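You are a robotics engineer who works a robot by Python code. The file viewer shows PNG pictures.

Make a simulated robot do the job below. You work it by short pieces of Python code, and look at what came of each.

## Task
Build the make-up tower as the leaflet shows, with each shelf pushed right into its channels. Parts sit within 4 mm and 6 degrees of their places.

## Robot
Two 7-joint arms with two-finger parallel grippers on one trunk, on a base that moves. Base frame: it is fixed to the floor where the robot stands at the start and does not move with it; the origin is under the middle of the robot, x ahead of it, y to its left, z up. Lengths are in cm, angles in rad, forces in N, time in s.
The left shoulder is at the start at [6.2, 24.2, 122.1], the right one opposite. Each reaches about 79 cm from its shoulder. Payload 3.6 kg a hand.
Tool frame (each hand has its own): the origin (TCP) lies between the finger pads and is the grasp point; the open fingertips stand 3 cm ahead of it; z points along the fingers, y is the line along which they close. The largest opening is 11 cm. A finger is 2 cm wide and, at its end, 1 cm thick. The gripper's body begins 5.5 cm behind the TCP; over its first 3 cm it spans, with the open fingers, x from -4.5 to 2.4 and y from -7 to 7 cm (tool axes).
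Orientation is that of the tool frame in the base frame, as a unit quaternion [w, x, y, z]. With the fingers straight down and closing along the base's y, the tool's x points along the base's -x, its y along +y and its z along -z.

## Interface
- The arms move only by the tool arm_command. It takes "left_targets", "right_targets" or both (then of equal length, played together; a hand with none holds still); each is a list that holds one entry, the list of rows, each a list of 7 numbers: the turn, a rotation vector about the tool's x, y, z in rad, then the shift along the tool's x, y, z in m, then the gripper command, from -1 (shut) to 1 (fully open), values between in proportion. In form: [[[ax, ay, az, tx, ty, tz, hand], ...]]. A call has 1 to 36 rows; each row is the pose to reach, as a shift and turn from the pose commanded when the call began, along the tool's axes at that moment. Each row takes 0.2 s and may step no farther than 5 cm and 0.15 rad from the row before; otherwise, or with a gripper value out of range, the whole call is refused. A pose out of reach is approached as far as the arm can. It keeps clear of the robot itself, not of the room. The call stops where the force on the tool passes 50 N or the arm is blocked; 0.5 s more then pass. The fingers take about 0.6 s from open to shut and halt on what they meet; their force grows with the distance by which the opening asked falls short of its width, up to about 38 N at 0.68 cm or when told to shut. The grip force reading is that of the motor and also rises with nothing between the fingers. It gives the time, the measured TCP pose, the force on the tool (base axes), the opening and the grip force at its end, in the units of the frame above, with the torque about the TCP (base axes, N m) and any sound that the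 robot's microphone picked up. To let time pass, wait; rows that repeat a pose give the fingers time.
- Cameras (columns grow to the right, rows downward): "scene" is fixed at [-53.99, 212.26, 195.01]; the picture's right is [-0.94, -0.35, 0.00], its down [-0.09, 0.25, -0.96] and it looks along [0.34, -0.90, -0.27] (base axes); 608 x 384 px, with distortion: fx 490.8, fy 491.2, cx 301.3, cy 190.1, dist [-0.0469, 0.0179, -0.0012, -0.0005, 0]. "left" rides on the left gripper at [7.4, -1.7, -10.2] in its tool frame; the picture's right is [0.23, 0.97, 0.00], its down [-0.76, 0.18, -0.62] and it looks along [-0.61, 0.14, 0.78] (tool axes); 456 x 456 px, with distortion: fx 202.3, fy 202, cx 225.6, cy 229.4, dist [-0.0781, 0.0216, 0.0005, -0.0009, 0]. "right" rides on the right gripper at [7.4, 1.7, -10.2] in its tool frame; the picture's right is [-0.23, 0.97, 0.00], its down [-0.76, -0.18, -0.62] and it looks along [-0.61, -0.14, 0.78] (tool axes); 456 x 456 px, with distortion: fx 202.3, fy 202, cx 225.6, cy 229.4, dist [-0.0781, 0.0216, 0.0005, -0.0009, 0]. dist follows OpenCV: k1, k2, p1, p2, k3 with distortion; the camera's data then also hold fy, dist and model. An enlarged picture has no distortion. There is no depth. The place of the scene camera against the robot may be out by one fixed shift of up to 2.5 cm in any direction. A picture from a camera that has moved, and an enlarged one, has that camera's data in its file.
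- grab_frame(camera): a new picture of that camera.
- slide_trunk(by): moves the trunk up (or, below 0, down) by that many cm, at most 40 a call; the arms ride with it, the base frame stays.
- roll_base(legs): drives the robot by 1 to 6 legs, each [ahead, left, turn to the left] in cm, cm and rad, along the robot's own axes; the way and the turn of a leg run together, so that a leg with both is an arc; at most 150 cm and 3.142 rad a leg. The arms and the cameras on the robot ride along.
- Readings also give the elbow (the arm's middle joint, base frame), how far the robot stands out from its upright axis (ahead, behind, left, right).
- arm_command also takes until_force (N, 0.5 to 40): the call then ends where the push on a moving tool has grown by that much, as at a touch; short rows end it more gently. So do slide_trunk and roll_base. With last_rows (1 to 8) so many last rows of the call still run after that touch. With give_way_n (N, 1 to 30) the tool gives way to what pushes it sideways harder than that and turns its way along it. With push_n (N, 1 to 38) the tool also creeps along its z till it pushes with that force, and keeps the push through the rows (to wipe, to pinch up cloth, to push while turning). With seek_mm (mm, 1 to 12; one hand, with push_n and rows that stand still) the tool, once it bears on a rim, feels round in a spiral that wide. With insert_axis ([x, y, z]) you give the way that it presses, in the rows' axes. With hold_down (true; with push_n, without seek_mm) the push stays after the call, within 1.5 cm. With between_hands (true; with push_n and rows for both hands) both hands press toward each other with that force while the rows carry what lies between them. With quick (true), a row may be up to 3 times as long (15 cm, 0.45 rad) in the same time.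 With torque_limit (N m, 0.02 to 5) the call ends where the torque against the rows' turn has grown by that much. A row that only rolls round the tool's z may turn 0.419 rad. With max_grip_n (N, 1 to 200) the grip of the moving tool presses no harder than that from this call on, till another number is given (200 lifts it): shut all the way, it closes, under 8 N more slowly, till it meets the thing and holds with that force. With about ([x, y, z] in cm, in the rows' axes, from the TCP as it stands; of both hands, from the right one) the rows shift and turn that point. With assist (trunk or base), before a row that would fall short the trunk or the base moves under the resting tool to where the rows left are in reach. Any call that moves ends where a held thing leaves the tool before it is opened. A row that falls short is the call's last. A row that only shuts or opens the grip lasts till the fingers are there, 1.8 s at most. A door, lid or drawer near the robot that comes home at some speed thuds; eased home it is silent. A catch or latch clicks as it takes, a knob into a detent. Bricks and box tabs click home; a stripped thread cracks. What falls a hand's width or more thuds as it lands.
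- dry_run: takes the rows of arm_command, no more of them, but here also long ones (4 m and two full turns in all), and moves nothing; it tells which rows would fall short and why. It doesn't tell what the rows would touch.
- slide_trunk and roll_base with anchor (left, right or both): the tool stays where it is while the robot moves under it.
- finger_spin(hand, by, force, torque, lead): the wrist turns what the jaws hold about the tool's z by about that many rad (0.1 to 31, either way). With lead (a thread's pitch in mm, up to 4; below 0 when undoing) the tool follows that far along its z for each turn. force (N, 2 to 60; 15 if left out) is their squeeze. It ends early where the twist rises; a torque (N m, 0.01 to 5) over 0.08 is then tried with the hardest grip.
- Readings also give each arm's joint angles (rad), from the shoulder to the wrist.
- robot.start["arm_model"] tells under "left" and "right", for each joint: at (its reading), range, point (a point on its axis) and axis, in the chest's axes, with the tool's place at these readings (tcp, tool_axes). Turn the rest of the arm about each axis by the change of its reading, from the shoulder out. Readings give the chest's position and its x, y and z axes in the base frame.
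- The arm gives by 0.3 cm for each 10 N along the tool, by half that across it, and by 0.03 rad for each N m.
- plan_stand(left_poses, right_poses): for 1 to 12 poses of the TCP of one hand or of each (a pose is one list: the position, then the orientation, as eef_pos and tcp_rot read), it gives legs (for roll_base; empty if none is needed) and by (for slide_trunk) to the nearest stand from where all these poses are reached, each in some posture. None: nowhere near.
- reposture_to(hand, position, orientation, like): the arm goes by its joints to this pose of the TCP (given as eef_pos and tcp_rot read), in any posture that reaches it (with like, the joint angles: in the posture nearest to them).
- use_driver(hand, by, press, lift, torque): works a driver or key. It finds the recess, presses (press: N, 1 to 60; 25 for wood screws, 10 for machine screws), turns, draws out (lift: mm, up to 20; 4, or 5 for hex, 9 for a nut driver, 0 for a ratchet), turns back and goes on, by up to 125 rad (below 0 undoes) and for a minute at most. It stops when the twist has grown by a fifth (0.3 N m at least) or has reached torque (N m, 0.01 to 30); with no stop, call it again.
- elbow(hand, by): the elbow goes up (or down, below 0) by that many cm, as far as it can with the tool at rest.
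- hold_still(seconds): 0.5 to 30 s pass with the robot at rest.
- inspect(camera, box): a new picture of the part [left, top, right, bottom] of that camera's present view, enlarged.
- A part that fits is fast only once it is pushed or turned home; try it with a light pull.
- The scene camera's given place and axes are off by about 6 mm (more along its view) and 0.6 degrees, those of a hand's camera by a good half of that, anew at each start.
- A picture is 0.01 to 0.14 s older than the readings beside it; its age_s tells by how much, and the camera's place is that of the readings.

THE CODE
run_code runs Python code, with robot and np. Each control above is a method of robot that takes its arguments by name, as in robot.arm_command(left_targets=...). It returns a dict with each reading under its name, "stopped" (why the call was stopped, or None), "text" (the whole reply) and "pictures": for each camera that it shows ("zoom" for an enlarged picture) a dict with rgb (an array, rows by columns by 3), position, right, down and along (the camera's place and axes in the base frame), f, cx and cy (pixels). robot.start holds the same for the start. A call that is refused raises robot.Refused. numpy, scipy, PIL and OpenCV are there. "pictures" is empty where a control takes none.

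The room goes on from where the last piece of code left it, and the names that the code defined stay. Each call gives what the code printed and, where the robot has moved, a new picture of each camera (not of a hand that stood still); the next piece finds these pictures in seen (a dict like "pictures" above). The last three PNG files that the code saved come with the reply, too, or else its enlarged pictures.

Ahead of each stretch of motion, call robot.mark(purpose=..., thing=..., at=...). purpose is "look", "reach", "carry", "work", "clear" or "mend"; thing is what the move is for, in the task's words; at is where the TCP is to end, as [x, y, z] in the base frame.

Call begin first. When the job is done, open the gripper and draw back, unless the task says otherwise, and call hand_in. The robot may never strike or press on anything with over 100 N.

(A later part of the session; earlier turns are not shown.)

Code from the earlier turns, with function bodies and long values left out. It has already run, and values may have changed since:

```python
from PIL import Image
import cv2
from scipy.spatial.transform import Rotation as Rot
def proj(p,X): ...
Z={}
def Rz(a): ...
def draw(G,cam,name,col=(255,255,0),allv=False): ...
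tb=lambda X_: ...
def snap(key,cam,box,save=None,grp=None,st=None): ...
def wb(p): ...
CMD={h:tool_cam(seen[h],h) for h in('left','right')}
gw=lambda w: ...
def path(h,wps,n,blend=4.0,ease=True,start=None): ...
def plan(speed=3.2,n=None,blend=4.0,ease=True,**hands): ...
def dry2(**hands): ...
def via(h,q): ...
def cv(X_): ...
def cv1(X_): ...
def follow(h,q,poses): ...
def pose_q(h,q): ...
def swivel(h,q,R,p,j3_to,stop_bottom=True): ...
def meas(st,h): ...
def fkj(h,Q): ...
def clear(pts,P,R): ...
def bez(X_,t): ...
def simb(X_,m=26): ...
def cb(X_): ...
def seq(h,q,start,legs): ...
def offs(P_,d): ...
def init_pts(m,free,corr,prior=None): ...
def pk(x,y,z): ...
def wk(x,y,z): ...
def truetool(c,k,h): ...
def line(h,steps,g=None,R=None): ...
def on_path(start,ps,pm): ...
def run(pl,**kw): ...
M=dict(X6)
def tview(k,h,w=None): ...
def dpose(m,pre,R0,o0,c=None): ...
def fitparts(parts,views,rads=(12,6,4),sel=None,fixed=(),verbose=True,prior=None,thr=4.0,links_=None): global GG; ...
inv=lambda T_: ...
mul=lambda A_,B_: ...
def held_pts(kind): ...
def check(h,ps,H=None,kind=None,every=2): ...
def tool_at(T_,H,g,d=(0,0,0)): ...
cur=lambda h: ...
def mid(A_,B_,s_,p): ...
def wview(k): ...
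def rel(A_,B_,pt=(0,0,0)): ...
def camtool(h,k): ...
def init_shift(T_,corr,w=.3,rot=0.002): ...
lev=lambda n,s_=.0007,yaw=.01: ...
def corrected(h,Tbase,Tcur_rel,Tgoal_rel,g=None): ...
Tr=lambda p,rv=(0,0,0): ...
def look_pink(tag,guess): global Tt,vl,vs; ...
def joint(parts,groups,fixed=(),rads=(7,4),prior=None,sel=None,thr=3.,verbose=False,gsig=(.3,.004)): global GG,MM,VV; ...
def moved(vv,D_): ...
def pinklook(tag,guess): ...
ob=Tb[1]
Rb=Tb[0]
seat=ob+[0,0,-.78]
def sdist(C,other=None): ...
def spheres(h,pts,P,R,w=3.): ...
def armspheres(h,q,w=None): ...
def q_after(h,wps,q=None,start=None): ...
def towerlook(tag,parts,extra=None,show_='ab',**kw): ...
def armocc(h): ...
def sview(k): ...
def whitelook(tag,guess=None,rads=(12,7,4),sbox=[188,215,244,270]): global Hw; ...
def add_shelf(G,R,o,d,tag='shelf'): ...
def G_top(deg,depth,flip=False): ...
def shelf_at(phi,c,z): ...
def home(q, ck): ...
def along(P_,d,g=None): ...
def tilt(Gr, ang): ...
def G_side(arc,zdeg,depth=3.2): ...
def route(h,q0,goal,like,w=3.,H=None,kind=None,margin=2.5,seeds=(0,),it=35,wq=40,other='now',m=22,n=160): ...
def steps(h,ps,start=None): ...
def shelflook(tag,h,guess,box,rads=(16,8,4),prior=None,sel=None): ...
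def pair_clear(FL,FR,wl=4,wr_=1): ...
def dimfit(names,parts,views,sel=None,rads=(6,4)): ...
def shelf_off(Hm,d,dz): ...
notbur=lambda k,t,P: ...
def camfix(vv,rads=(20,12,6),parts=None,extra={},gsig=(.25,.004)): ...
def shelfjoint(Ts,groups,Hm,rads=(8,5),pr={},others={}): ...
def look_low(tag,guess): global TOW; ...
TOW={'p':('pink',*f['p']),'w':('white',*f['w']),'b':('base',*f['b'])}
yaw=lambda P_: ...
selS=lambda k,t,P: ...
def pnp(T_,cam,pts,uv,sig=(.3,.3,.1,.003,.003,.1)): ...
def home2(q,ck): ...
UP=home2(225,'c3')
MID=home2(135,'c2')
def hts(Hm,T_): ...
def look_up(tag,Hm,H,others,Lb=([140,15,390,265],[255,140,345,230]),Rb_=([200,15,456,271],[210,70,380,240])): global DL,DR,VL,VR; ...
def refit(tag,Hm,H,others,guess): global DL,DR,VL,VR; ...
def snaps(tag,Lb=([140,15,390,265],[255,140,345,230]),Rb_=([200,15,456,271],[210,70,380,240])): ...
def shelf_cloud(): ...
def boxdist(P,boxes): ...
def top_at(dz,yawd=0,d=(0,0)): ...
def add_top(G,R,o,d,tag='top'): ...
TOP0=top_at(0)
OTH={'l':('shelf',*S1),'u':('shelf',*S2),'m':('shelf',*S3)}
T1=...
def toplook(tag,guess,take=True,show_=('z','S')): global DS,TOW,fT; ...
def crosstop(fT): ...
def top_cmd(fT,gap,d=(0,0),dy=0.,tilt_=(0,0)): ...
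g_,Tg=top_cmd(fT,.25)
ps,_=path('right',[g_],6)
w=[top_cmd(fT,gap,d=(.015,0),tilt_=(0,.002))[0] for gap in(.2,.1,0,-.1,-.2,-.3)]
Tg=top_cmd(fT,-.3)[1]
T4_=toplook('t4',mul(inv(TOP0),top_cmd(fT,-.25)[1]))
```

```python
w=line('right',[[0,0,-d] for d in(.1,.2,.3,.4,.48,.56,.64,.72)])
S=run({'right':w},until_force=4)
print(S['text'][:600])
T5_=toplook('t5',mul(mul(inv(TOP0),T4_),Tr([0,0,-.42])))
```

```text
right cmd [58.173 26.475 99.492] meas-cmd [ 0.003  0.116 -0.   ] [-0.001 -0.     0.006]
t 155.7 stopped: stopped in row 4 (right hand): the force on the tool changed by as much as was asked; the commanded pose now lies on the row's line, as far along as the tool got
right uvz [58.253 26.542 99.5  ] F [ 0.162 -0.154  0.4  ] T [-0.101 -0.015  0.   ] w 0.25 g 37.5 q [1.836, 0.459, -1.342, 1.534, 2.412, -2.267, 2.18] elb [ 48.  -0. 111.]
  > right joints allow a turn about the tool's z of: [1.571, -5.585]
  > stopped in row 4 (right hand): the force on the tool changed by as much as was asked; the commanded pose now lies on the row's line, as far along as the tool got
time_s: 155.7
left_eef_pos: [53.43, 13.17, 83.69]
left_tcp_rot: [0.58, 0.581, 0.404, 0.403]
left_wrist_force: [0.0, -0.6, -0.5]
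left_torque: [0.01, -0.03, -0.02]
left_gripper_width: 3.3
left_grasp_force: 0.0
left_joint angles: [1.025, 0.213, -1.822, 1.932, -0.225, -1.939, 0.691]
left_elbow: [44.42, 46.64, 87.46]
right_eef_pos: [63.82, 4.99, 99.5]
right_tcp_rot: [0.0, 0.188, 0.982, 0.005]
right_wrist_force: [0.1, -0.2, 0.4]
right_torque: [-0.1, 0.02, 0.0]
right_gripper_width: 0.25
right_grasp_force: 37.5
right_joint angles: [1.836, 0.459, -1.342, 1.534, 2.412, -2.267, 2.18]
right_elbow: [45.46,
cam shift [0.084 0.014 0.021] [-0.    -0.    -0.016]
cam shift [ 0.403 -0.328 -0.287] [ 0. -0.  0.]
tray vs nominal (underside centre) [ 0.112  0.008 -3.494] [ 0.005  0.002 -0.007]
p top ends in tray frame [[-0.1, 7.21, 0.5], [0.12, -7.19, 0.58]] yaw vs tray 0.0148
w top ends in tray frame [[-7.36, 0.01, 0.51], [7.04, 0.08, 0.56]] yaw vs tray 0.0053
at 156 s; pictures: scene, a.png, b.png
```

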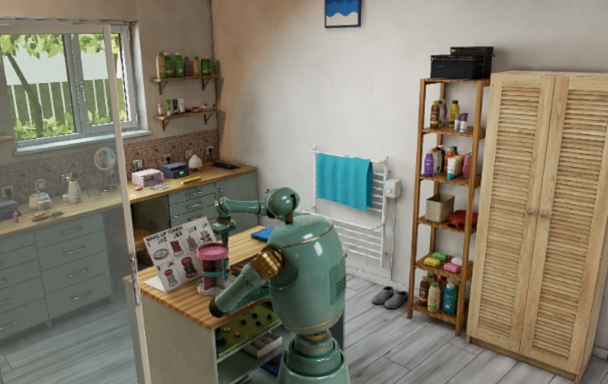

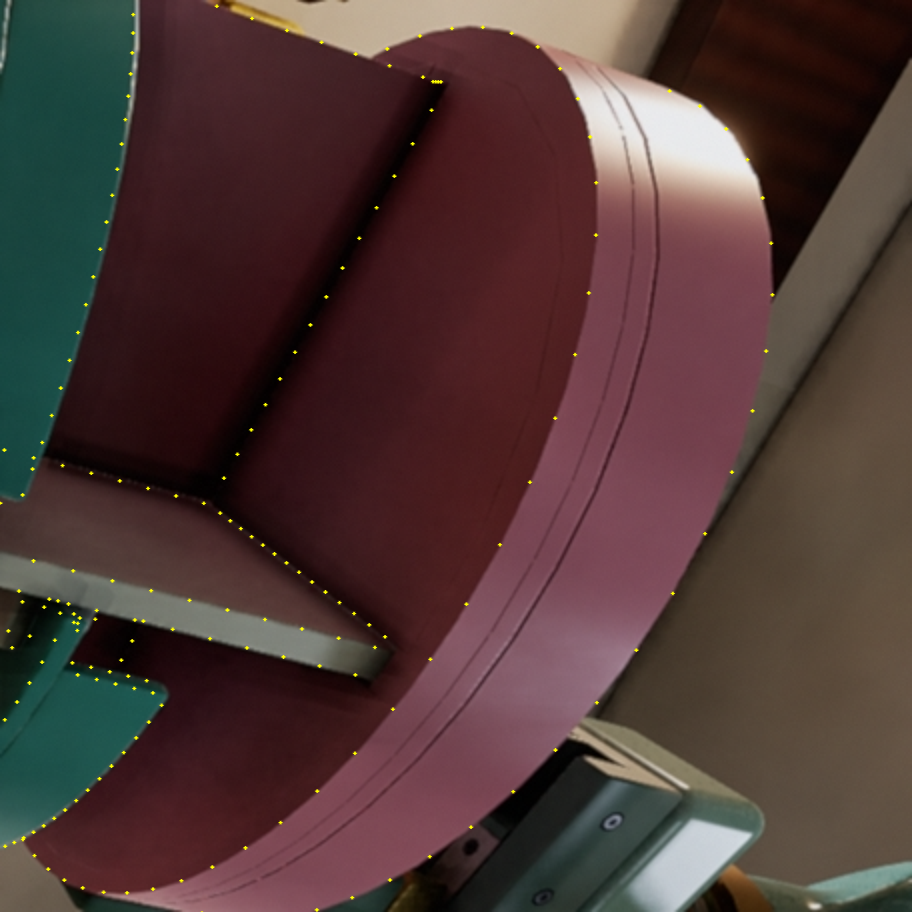

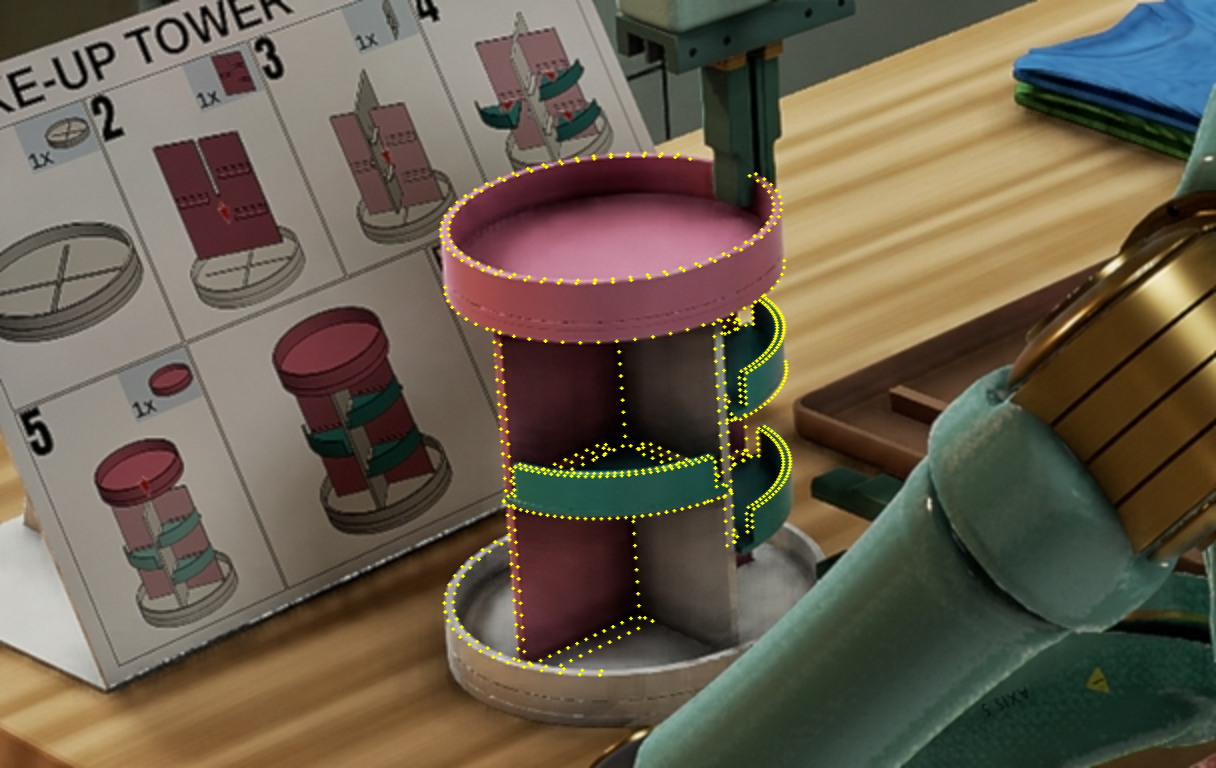

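```python
def seam_heights(cam,T_,angs=(150,165,180,195)):
    g=cv2.cvtColor(cam['rgb'],cv2.COLOR_RGB2GRAY).astype(np.float32);hs=np.arange(-.2,1.6,.01);out=[]
    for a0 in angs:
        pr=0
        for a in np.radians(np.linspace(a0-6,a0+6,25)):
            P_=np.c_[np.full(len(hs),M['tR']*np.cos(a)),np.full(len(hs),M['tR']*np.sin(a)),hs-M['th']]@T_[0].T+T_[1];uv=proj(cam,P_).astype(np.float32)
            pr=pr+cv2.remap(g,uv[None,:,0],uv[None,:,1],cv2.INTER_LINEAR)[0]
        pr/=25;from scipy.ndimage import median_filter;from scipy.signal import find_peaks
        d=median_filter(pr,25)-pr;pk,_=find_peaks(d,height=2);e=hs[np.argmax(np.abs(np.diff(pr))[:45])]
        out.append((a0,round(float(e),2),[round(float(hs[i]),2) for i in pk]))
    return out
print(seam_heights(VV['Lt5z'],T5_))
```

```text
[(150, 0.0, [0.61, 1.01]), (165, 0.0, [0.61, 1.01]), (180, 0.0, [0.61, 1.01]), (195, 0.0, [0.62, 1.02])]
at 156 s; pictures: none, as the robot has not moved
```

```python
robot.mark(purpose='clear',thing='top tray',at=[float(x) for x in CMD['right'][1]])
c=cur('right');S=run({'right':[(c[0],c[1],gw(1.0)),(c[0],c[1],gw(2.6)),(c[0],c[1],gw(2.6))]})
T6_=toplook('t6',mul(mul(inv(TOP0),T5_),Tr([0,0,-.06],[-.004,0,0])))
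```

```text
right cmd [58.173 26.475 99.492] meas-cmd [ 0.009  0.054 -0.009] [-0.003 -0.     0.005]
t 156.8 stopped: None
right uvz [58.236 26.589 99.47 ] F [ 0.068 -0.188 -0.5  ] T [0.009 0.003 0.   ] w 2.62 g 0.3 q [1.838, 0.456, -1.346, 1.531, 2.414, -2.267, 2.182] elb [ 49.  -0. 112.]
  > right joints allow a turn about the tool's z of: [1.571, -5.585]
cam shift [0.098 0.005 0.019] [ 0.    -0.    -0.015]
cam shift [ 0.278 -0.228 -0.205] [ 0. -0. -0.]
tray vs nominal (underside centre) [ 0.041  0.008 -3.52 ] [-0.002 -0.001 -0.006]
p top ends in tray frame [[-0.04, 7.21, 0.57], [0.18, -7.18, 0.57]] yaw vs tray 0.0149
w top ends in tray frame [[-7.28, 0.0, 0.56], [7.12, 0.07, 0.56]] yaw vs tray 0.0044
at 157 s; pictures: scene, right, a.png, b.png
```

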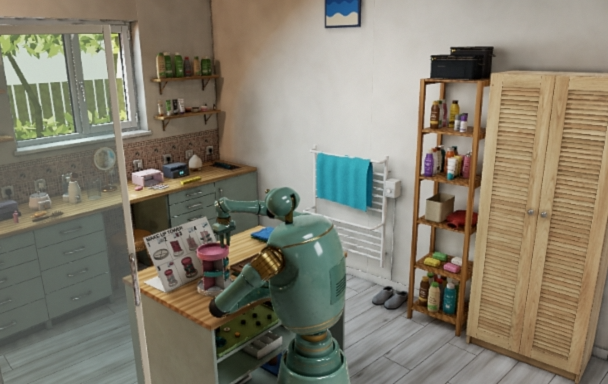

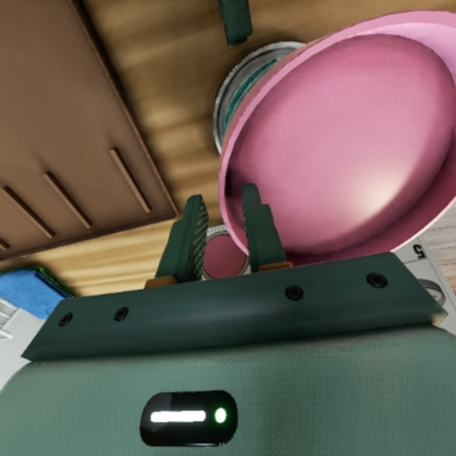

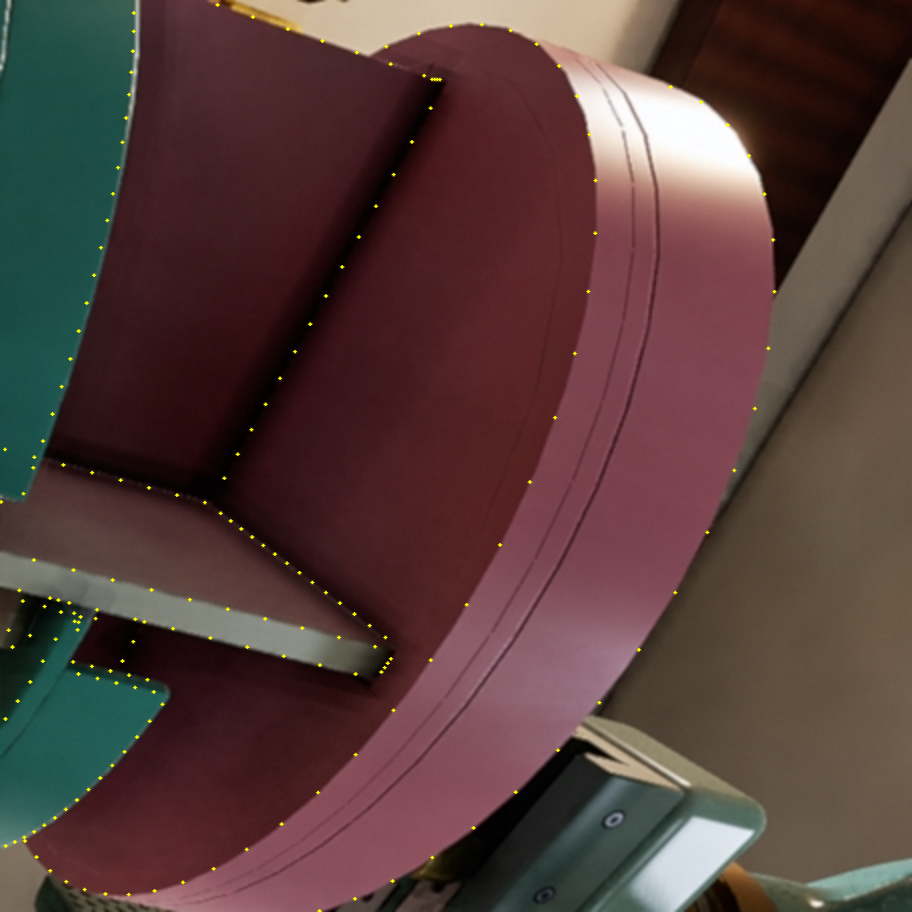

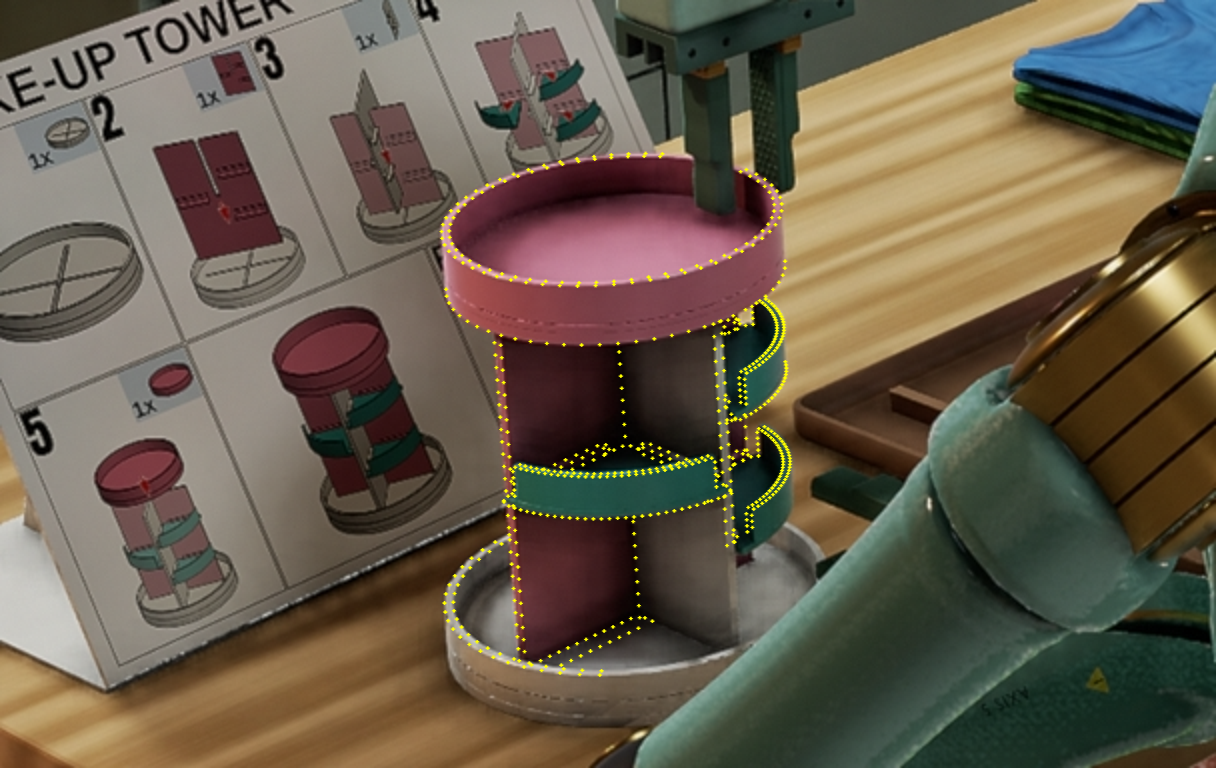

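```python
snap('Lf1','left',[195,130,335,270]);snap('Lf2','left',[225,20,365,160]);snap('Sf1','scene',[196,250,234,288])
HOME={'l':home2(225,'c1'),'u':UP,'m':MID}
def final(Lk,Sk,extra_groups={}):
    ex={'t':('top',*T6_),**OTH}
    VL={k:wview(k) for k in Lk};VS={k:sview(k) for k in Sk}
    DL=camfix(VL,extra=ex);DS=camfix(VS,extra=ex,rads=(10,6,4),gsig=(.25,.0005))
    pr={**lev('p',.003,.005),**lev('w',.003,.005),**{n+k:(0,.03) for n in'pw' for k in'xy'},**{n+'z':(0,.01) for n in'pw'},'Sa':(0,.0005),'Sb':(0,.0005),'Sc':(0,.0005)}
    for n in'lumt': pr.update({**lev(n,.01,.02),**{n+k:(0,.2) for k in'xyz'}})
    F_=joint({**TOW,**ex},{'L':(moved(VL,DL),ob+[0,0,10]),'S':(moved(VS,DS),ob+[0,0,10]),**extra_groups},fixed=('b',),rads=(10,6,4),gsig=(.1,.003),sel=notbur,prior=pr)
    for n in'pw': print(n,*rel((Rb,seat),F_[n]))
    for n in'lum': print(n,'vs home',*rel(HOME[n],F_[n]),hts(HOME[n],F_[n]))
    print('top',*rel(TOP0,F_['t']));return F_
FF=final(['Lt6w','Lf1','Lf2','Lt6z'],['St6','Sf1'])
draw(GG,VV['Lf1'],'a.png');draw(GG,VV['Lf2'],'b.png');Image.fromarray(Z['Sf1']['rgb']).save('c.png')
```

```text
cam shift [0.092 0.001 0.006] [ 0.001  0.001 -0.016]
cam shift [ 0.553 -0.438 -0.367] [ 0. -0.  0.]
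p [-0.034  0.051  0.012] [-0.001  0.001  0.006]
w [-0.061 -0.005  0.013] [-0.     0.001 -0.002]
l vs home [-0.135 -0.07   0.042] [-0.004  0.001  0.   ] [0.042, 0.034, 0.015, 0.017]
u vs home [-0.104 -0.102  0.064] [-0.003  0.002  0.005] [0.064, 0.052, 0.046, 0.042]
m vs home [-0.088 -0.092  0.093] [-0.003  0.007 -0.003] [0.093, 0.043, 0.075, 0.044]
top [ 0.045  0.011 -0.579] [ 0.    -0.001 -0.001]
at 157 s; pictures: a.png, b.png, c.png
```

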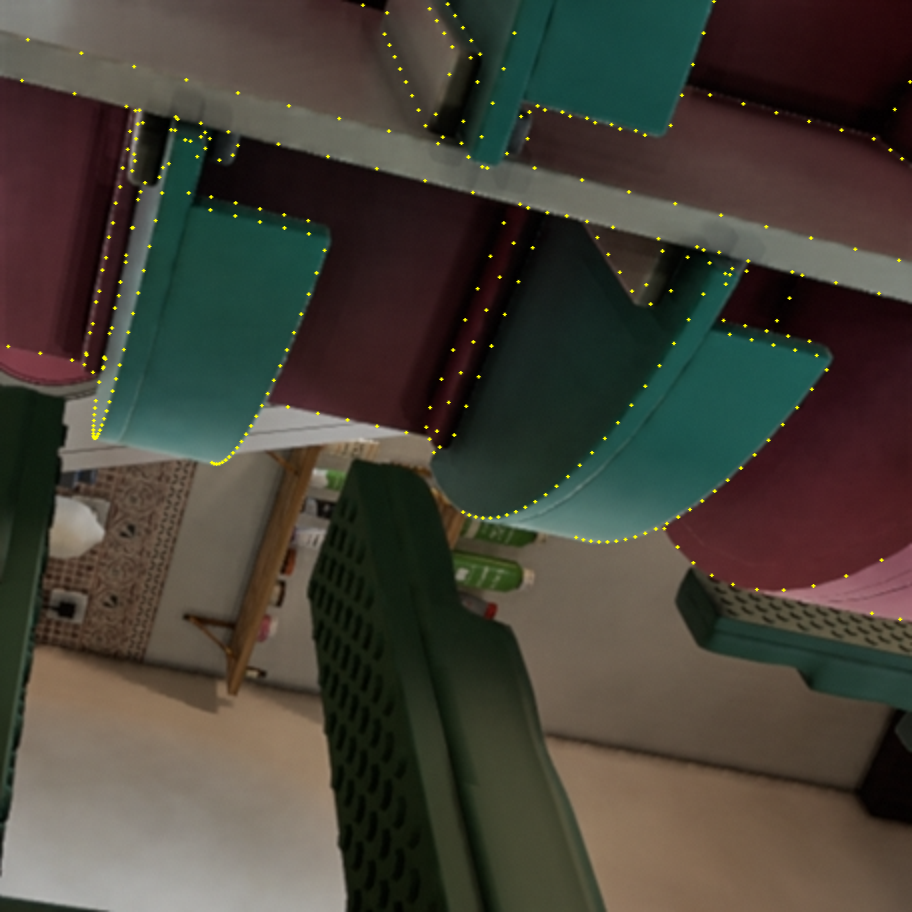

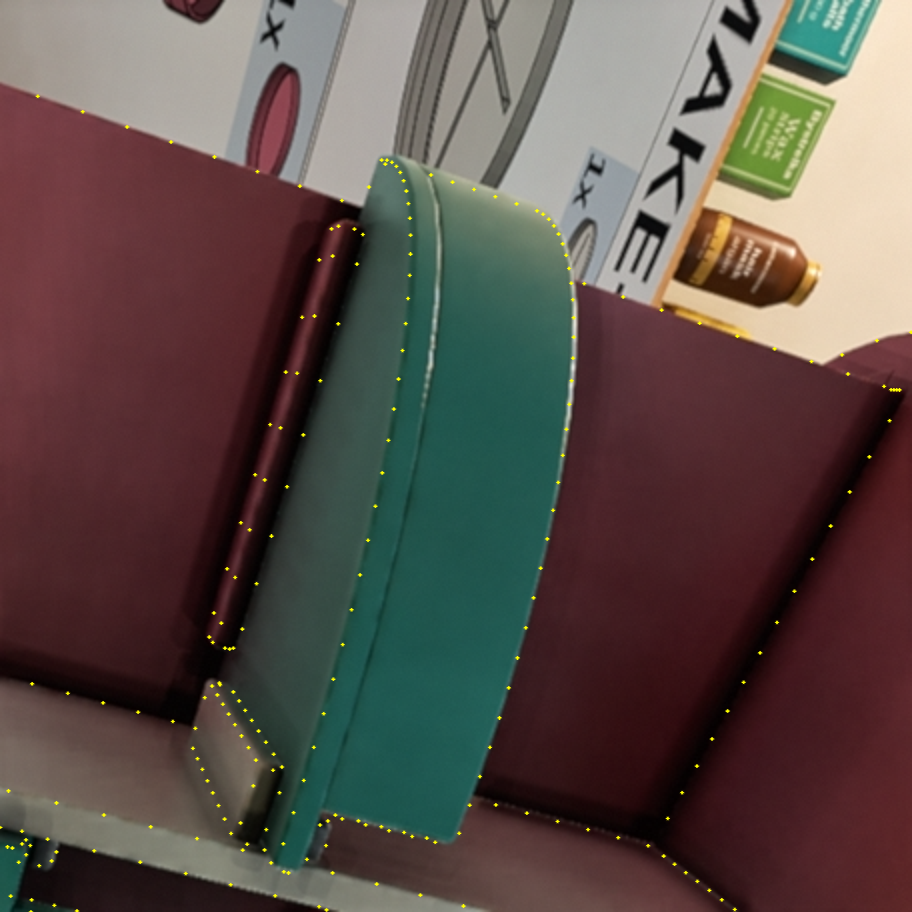

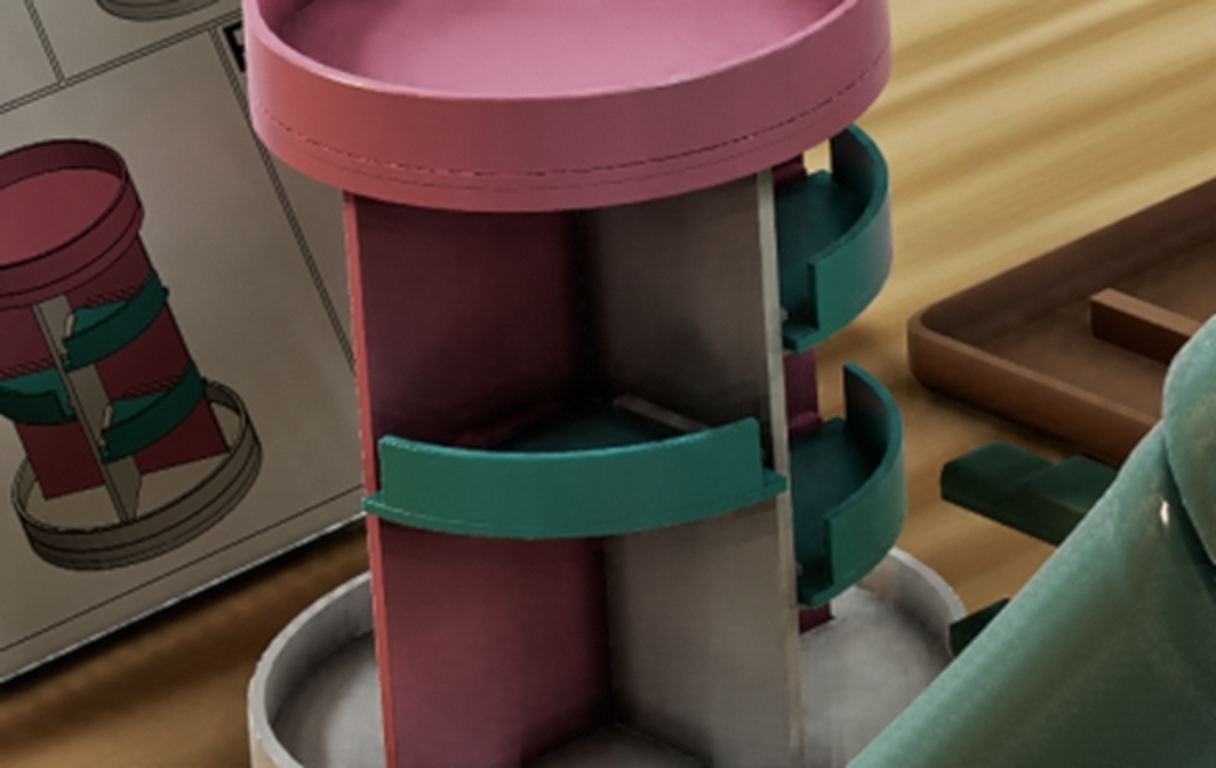

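```python
c=cur('right');wR=[offs(c,[0,0,3.6]),(c[0],c[1]+wb([-2,-5,5.2]),gw(4)),(c[0],c[1]+wb([-8,-16,5]),1.)]
cl=cur('left');wL=[offs(cl,[-2.5,2,1]),(cl[0],cl[1]+wb([-5,9,5]),gw(6)),(cl[0],cl[1]+wb([-7,16,9]),1.)]
pl=plan(n=12,blend=2.5,right=wR,left=wL);print(steps('right',pl['right']),steps('left',pl['left']))
FR=check('right',pl['right'],every=1);FL=check('left',pl['left']);print(pair_clear(FL,FR).round(1));print([round(p_[2],2) for p_ in pl['right']],[round(p_[2],2) for p_ in pl['left']]);dry2(**pl)
```

```text
(np.float64(0.0), np.float64(2.25)) (np.float64(0.0), np.float64(2.08))
 0 tcp [ 58.2  26.5 100.1] q [ 1.85  0.46 -1.34  1.52  2.42 -2.27  2.18] e 0.000 elb [ 49.  -0. 112.] wr [ 58.  26. 119.]
 1 tcp [ 58.2  26.4 101.5] q [ 1.88  0.46 -1.35  1.51  2.46 -2.29  2.19] e 0.000 elb [ 48.  -0. 113.] wr [ 58.  26. 120.]
 2 tcp [ 57.8  25.6 102.9] q [ 1.92  0.48 -1.36  1.53  2.51 -2.31  2.2 ] e 0.000 elb [ 48.  -1. 114.] wr [ 58.  25. 122.]
 3 tcp [ 57.2  24.  103.9] q [ 1.95  0.53 -1.37  1.58  2.56 -2.32  2.22] e 0.000 elb [ 48.  -2. 115.] wr [ 57.  24. 123.]
 4 tcp [ 56.3  22.  104.4] q [ 1.96  0.6  -1.37  1.66  2.59 -2.32  2.24] e 0.000 elb [ 47.  -4. 115.] wr [ 56.  22. 123.]
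 5 tcp [ 55.4  20.  104.6] q [ 1.98  0.67 -1.37  1.73  2.62 -2.32  2.25] e 0.000 elb [ 47.  -7. 115.] wr [ 55.  20. 124.]
 6 tcp [ 54.3  18.  104.6] q [ 1.98  0.74 -1.37  1.81  2.64 -2.32  2.26] e 0.000 elb [ 46.  -9. 115.] wr [ 54.  18. 124.]
 7 tcp [ 53.2  16.1 104.6] q [ 1.99  0.81 -1.37  1.88  2.66 -2.32  2.26] e 0.000 elb [ 45. -11. 115.] wr [ 53.  16. 124.]
 8 tcp [ 52.1  14.1 104.6] q [ 2.    0.88 -1.37  1.95  2.68 -2.32  2.26] e 0.000 elb [ 44. -13. 115.] wr [ 52.  14. 124.]
 9 tcp [ 51.1  12.3 104.5] q [ 2.    0.94 -1.36  2.01  2.71 -2.33  2.26] e 0.000 elb [ 43. -14. 115.] wr [ 51.  12. 124.]
10 tcp [ 50.5  11.  104.5] q [ 2.01  0.99 -1.36  2.04  2.72 -2.33  2.26] e 0.000 elb [ 42. -15. 115.] wr [ 50.  11. 123.]
11 tcp [ 50.2  10.5 104.5] q [ 2.01  1.01 -1.36  2.06  2.73 -2.33  2.26] e 0.000 elb [ 42. -16. 115.] wr [ 50.  10. 123.]
 0 tcp [45.4 31.  83.8] q [ 1.02  0.22 -1.82  1.95 -0.22 -1.94  0.69] e 0.000 elb [25. 60. 88.] wr [26. 31. 84.]
 2 tcp [43.4 33.1 84.9] q [ 1.02  0.3  -1.83  2.07 -0.23 -1.98  0.67] e 0.000 elb [24. 62. 88.] wr [24. 33. 85.]
 4 tcp [42.  36.4 86.8] q [ 1.04  0.42 -1.84  2.21 -0.23 -2.    0.66] e 0.000 elb [23. 65. 89.] wr [23. 37. 87.]
 6 tcp [40.8 39.9 88.7] q [ 1.08  0.55 -1.85  2.35 -0.23 -1.99  0.65] e 0.000 elb [22. 69. 91.] wr [22. 40. 89.]
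 8 tcp [39.8 43.4 90.7] q [ 1.13  0.69 -1.87  2.47 -0.23 -1.96  0.65] e 0.000 elb [20. 72. 93.] wr [21. 44. 91.]
10 tcp [40.1 45.8 90.9] q [ 1.06  0.8  -1.78  2.47 -0.36 -1.8   0.59] e 0.067 elb [17. 74. 93.] wr [21. 46. 91.]
11 tcp [40.1 46.3 91. ] q [ 0.99  0.82 -1.71  2.47 -0.41 -1.73  0.54] e 0.079 elb [16. 75. 93.] wr [21. 46. 91.]
[13.7 15.2 16.8 18.2 19.7 21.5 23.6 26.  28.7 31.2 33.  33.7]
[-0.53, -0.53, -0.5, -0.4, -0.3, -0.1, 0.12, 0.35, 0.58, 0.79, 0.94, 1.0] [-0.4, -0.4, -0.37, -0.25, -0.13, -0.01, 0.13, 0.36, 0.58, 0.79, 0.94, 1.0]
left hand would fall short: row 10, 11, 12 (row 10: joint 4 at its end (1 is at the shoulder); short by 0.6 cm and 0.0 rad; the last pose is in reach with the trunk moved by 5.0 cm; with assist the robot looks for a place from which the rows are in reach)
at 157 s; pictures: scene
```

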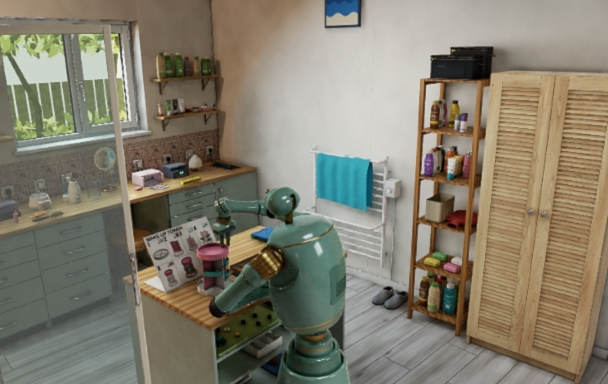

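```python
wL=[offs(cl,[-2.2,2,.6]),(cl[0],cl[1]+wb([-4,8,2.2]),gw(6)),(cl[0],cl[1]+wb([-5.3,15,3.4]),1.)]
pl=plan(n=12,blend=2.5,right=wR,left=wL);FL=follow('left',S['left_joint angles'],pl['left']);print(FL[-1].round(2),FL[:,7].max())
r=dry2(**pl);assert r['text']=='every row is in reach'
robot.mark(purpose='clear',thing='make-up tower',at=[float(x) for x in wR[-1][1]])
S=run(pl)
snap('Se','scene',[140,215,250,300],'a.png')
r=robot.grab_frame(camera='left');Image.fromarray(r['pictures']['left']['rgb']).resize((912,912),Image.LANCZOS).save('b.png')
r=robot.grab_frame(camera='right');Image.fromarray(r['pictures']['right']['rgb']).resize((912,912),Image.LANCZOS).save('c.png')
```

```text
[ 1.15  0.75 -1.95  2.36 -0.34 -1.86  0.76  0.  ] 0.0001980995084122957
every row is in reach
right cmd [ 50.173  10.475 104.492] meas-cmd [-0.218 -0.064  0.183] [-0.004 -0.003  0.005]
left cmd [40.544 45.611 86.975] meas-cmd [-0.211  0.011  0.013] [ 0.004 -0.009  0.001]
t 159.6 stopped: None
right uvz [ 49.93   10.481 104.59 ] F [-0.222  0.025 -1.1  ] T [ 0.022 -0.003 -0.03 ] w 11.02 g 0.1 q [2.039, 1.007, -1.382, 2.063, 2.73, -2.323, 2.244] elb [ 41. -16. 115.]
left uvz [40.365 45.631 87.   ] F [-0.905 -0.436 -0.1  ] T [ 0.029 -0.021 -0.01 ] w 11.03 g 0.0 q [1.143, 0.75, -1.957, 2.361, -0.358, -1.866, 0.754] elb [19. 74. 94.]
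  > left joints allow a turn about the tool's z of: [4.712, -4.712]
  > right joints allow a turn about the tool's z of: [1.396, -5.411]
at 160 s; pictures: scene, right, left, a.png, b.png, c.png
```

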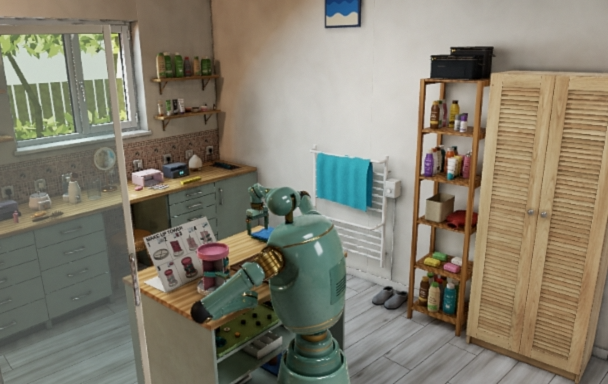

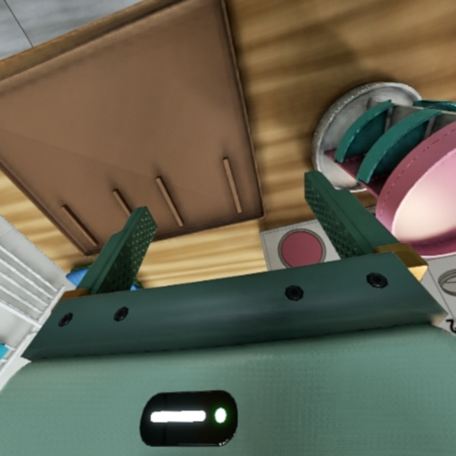

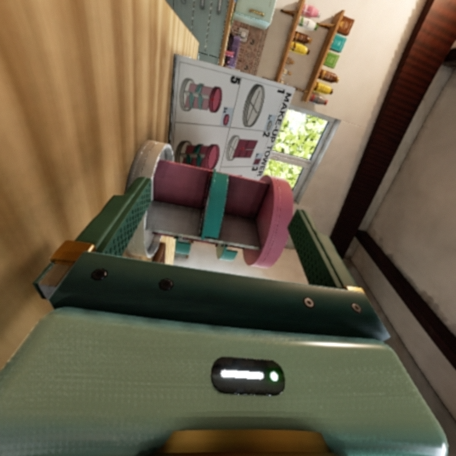

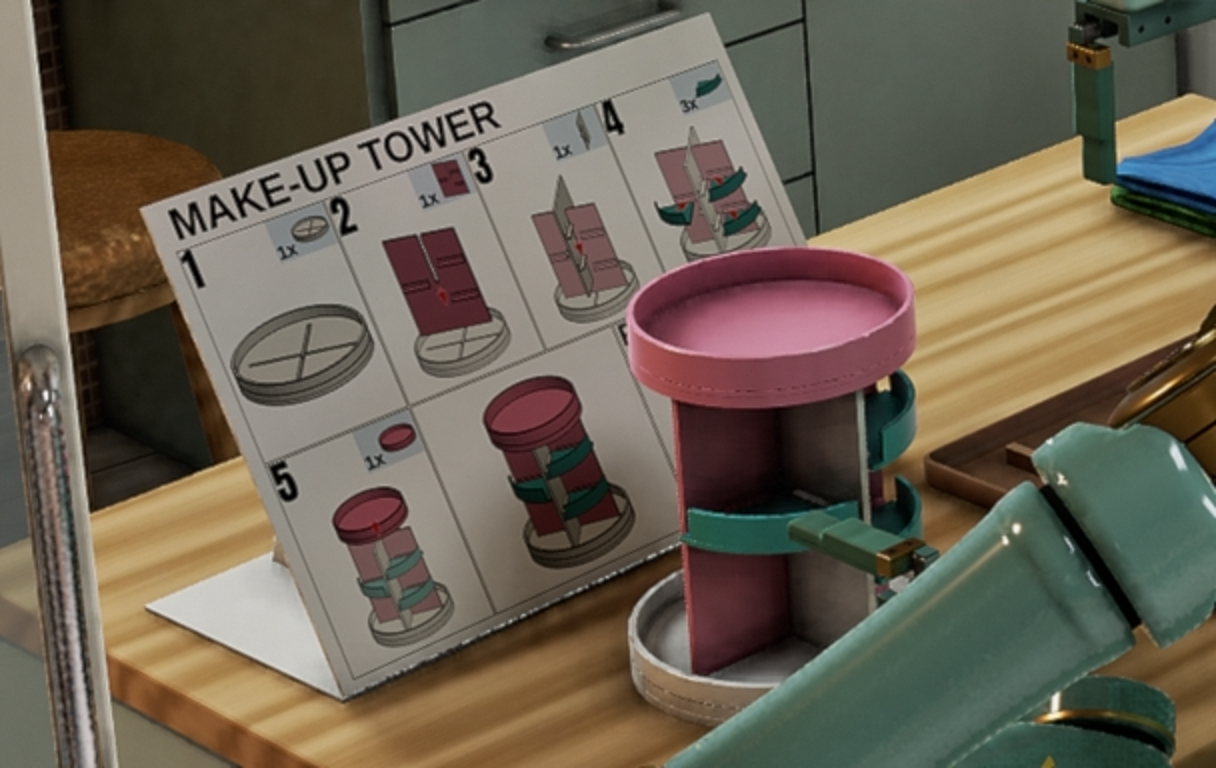

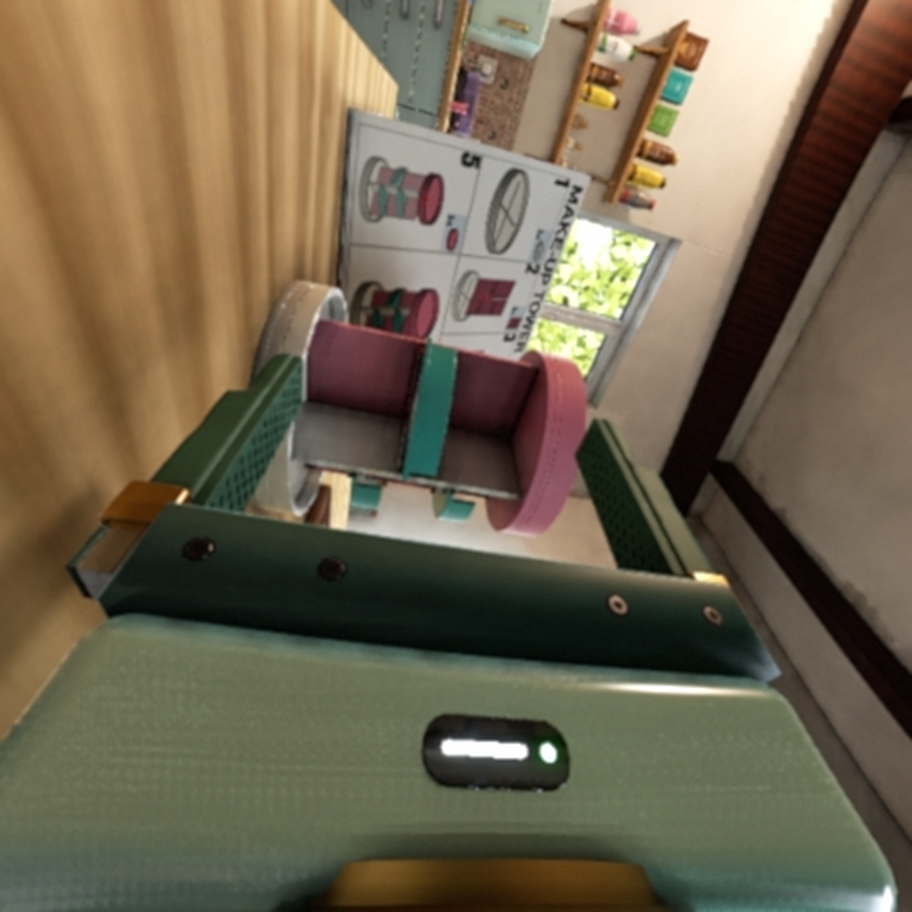

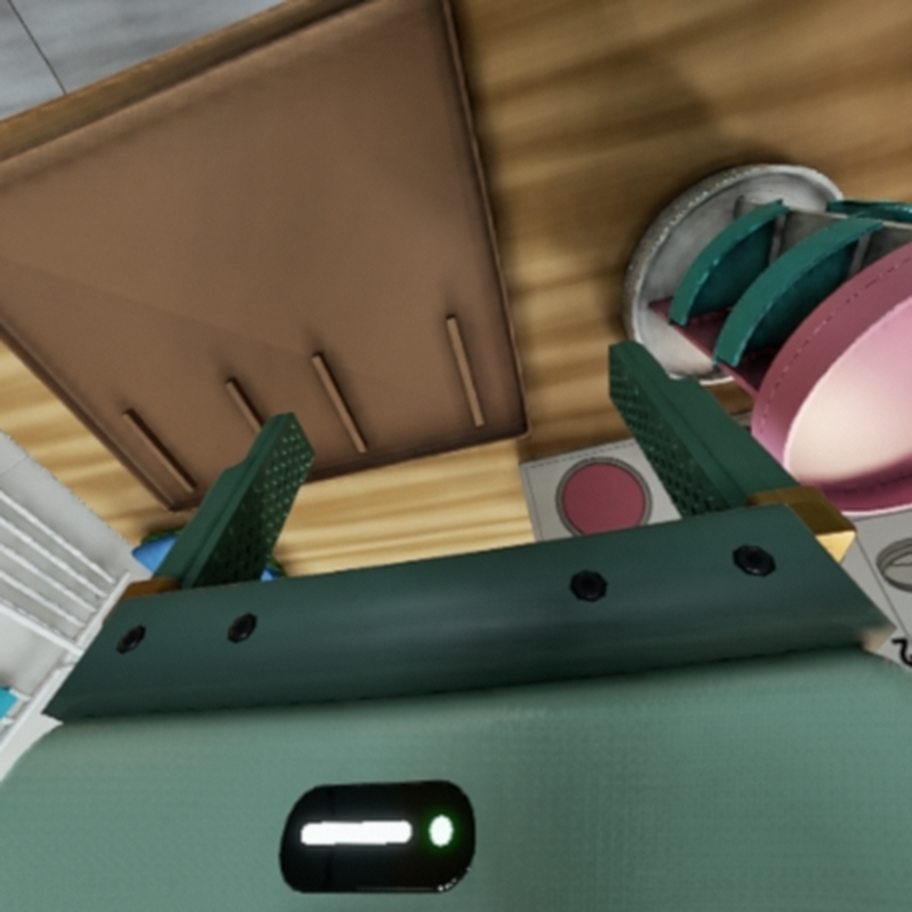

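```python
snap('Le','left',[125,130,305,310]);snap('Re','right',[306,70,456,220]);snap('Se2','scene',[185,232,240,300])
ex={'t':('top',*T6_),**OTH};VR={'Re':wview('Re')};DR=camfix(VR,extra=ex)
FF=final(['Le'],['Se2'],{'R':(moved(VR,DR),ob+[0,0,10])})
draw(GG,VV['Re'],'a.png');draw(GG,VV['Le'],'b.png')
```

```text
cam shift [0.019 0.301 0.015] [0.004 0.    0.004]
cam shift [ 0.032 -0.039  0.071] [ 0.001 -0.    -0.013]
cam shift [ 0.177 -0.154 -0.162] [-0. -0. -0.]
p [-0.049  0.013 -0.004] [-0.002  0.001  0.005]
w [-0.047 -0.016  0.012] [ 0.001  0.001 -0.009]
l vs home [-0.159 -0.065  0.11 ] [-0.007  0.009  0.003] [0.11, 0.046, 0.059, 0.028]
u vs home [-0.156 -0.048 -0.002] [ 0.003 -0.003  0.004] [-0.002, 0.017, 0.021, 0.028]
m vs home [-0.13  -0.12   0.058] [ 0.004  0.007 -0.003] [0.058, 0.008, 0.083, 0.04]
top [ 0.061 -0.02  -0.569] [-0.    -0.     0.018]
at 160 s; pictures: a.png, b.png
```

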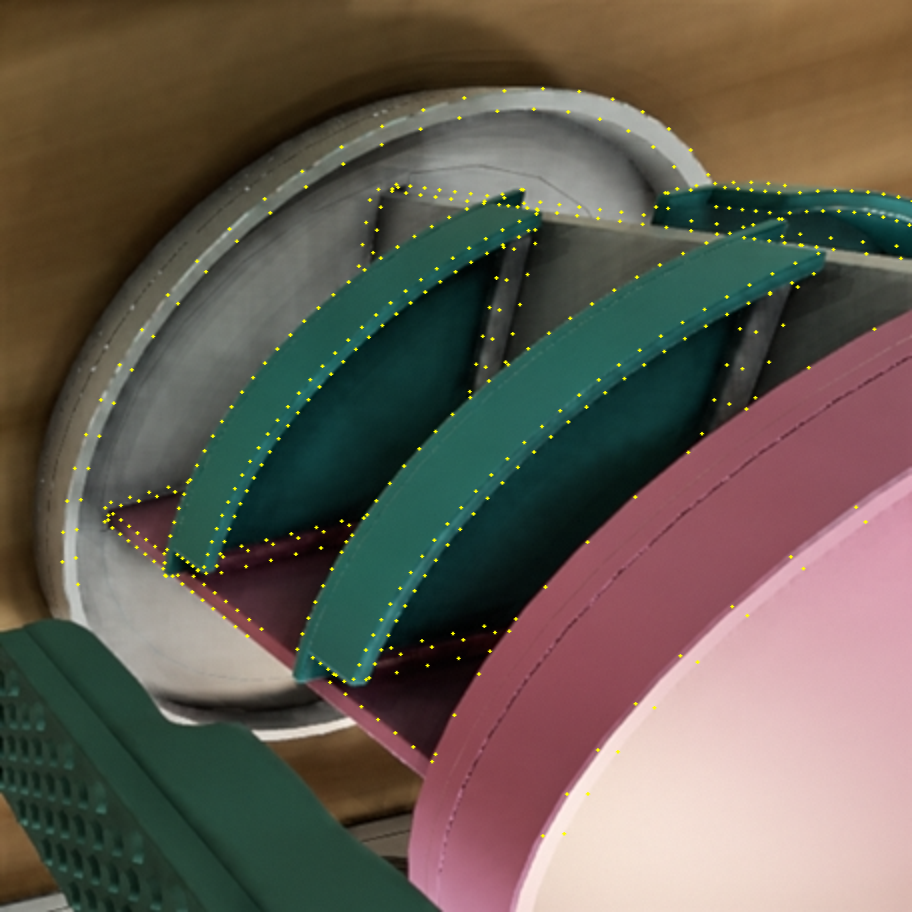

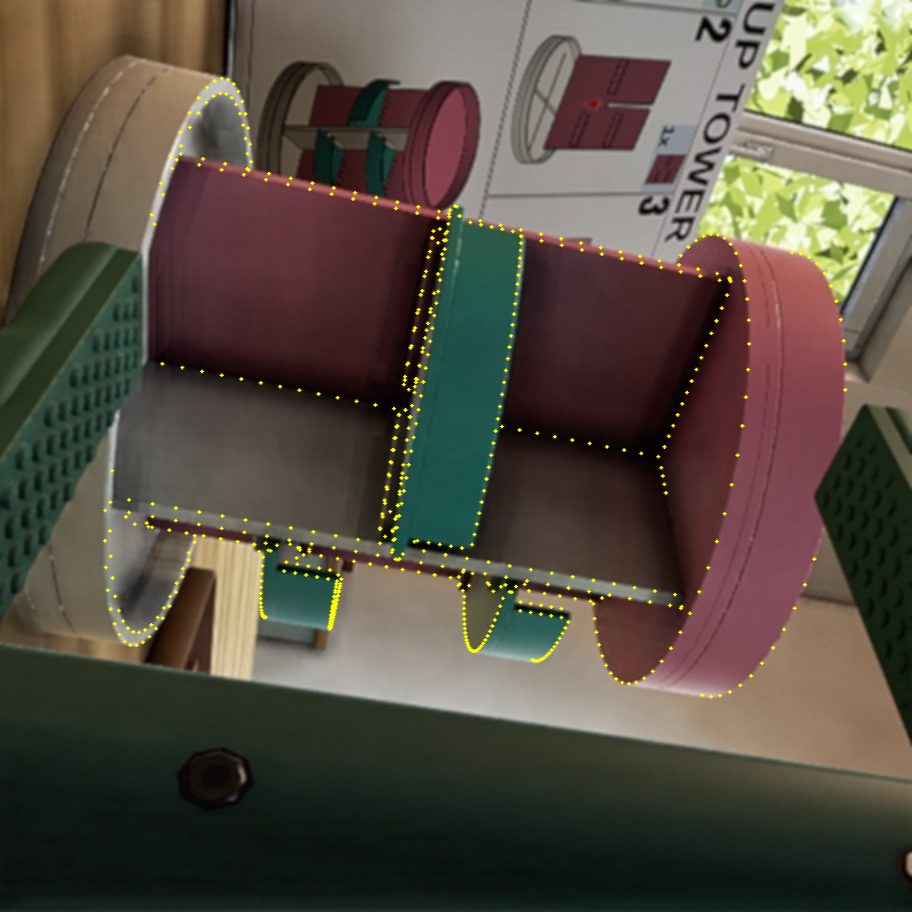

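Request:
hand_in()

```text
Handed in.
```

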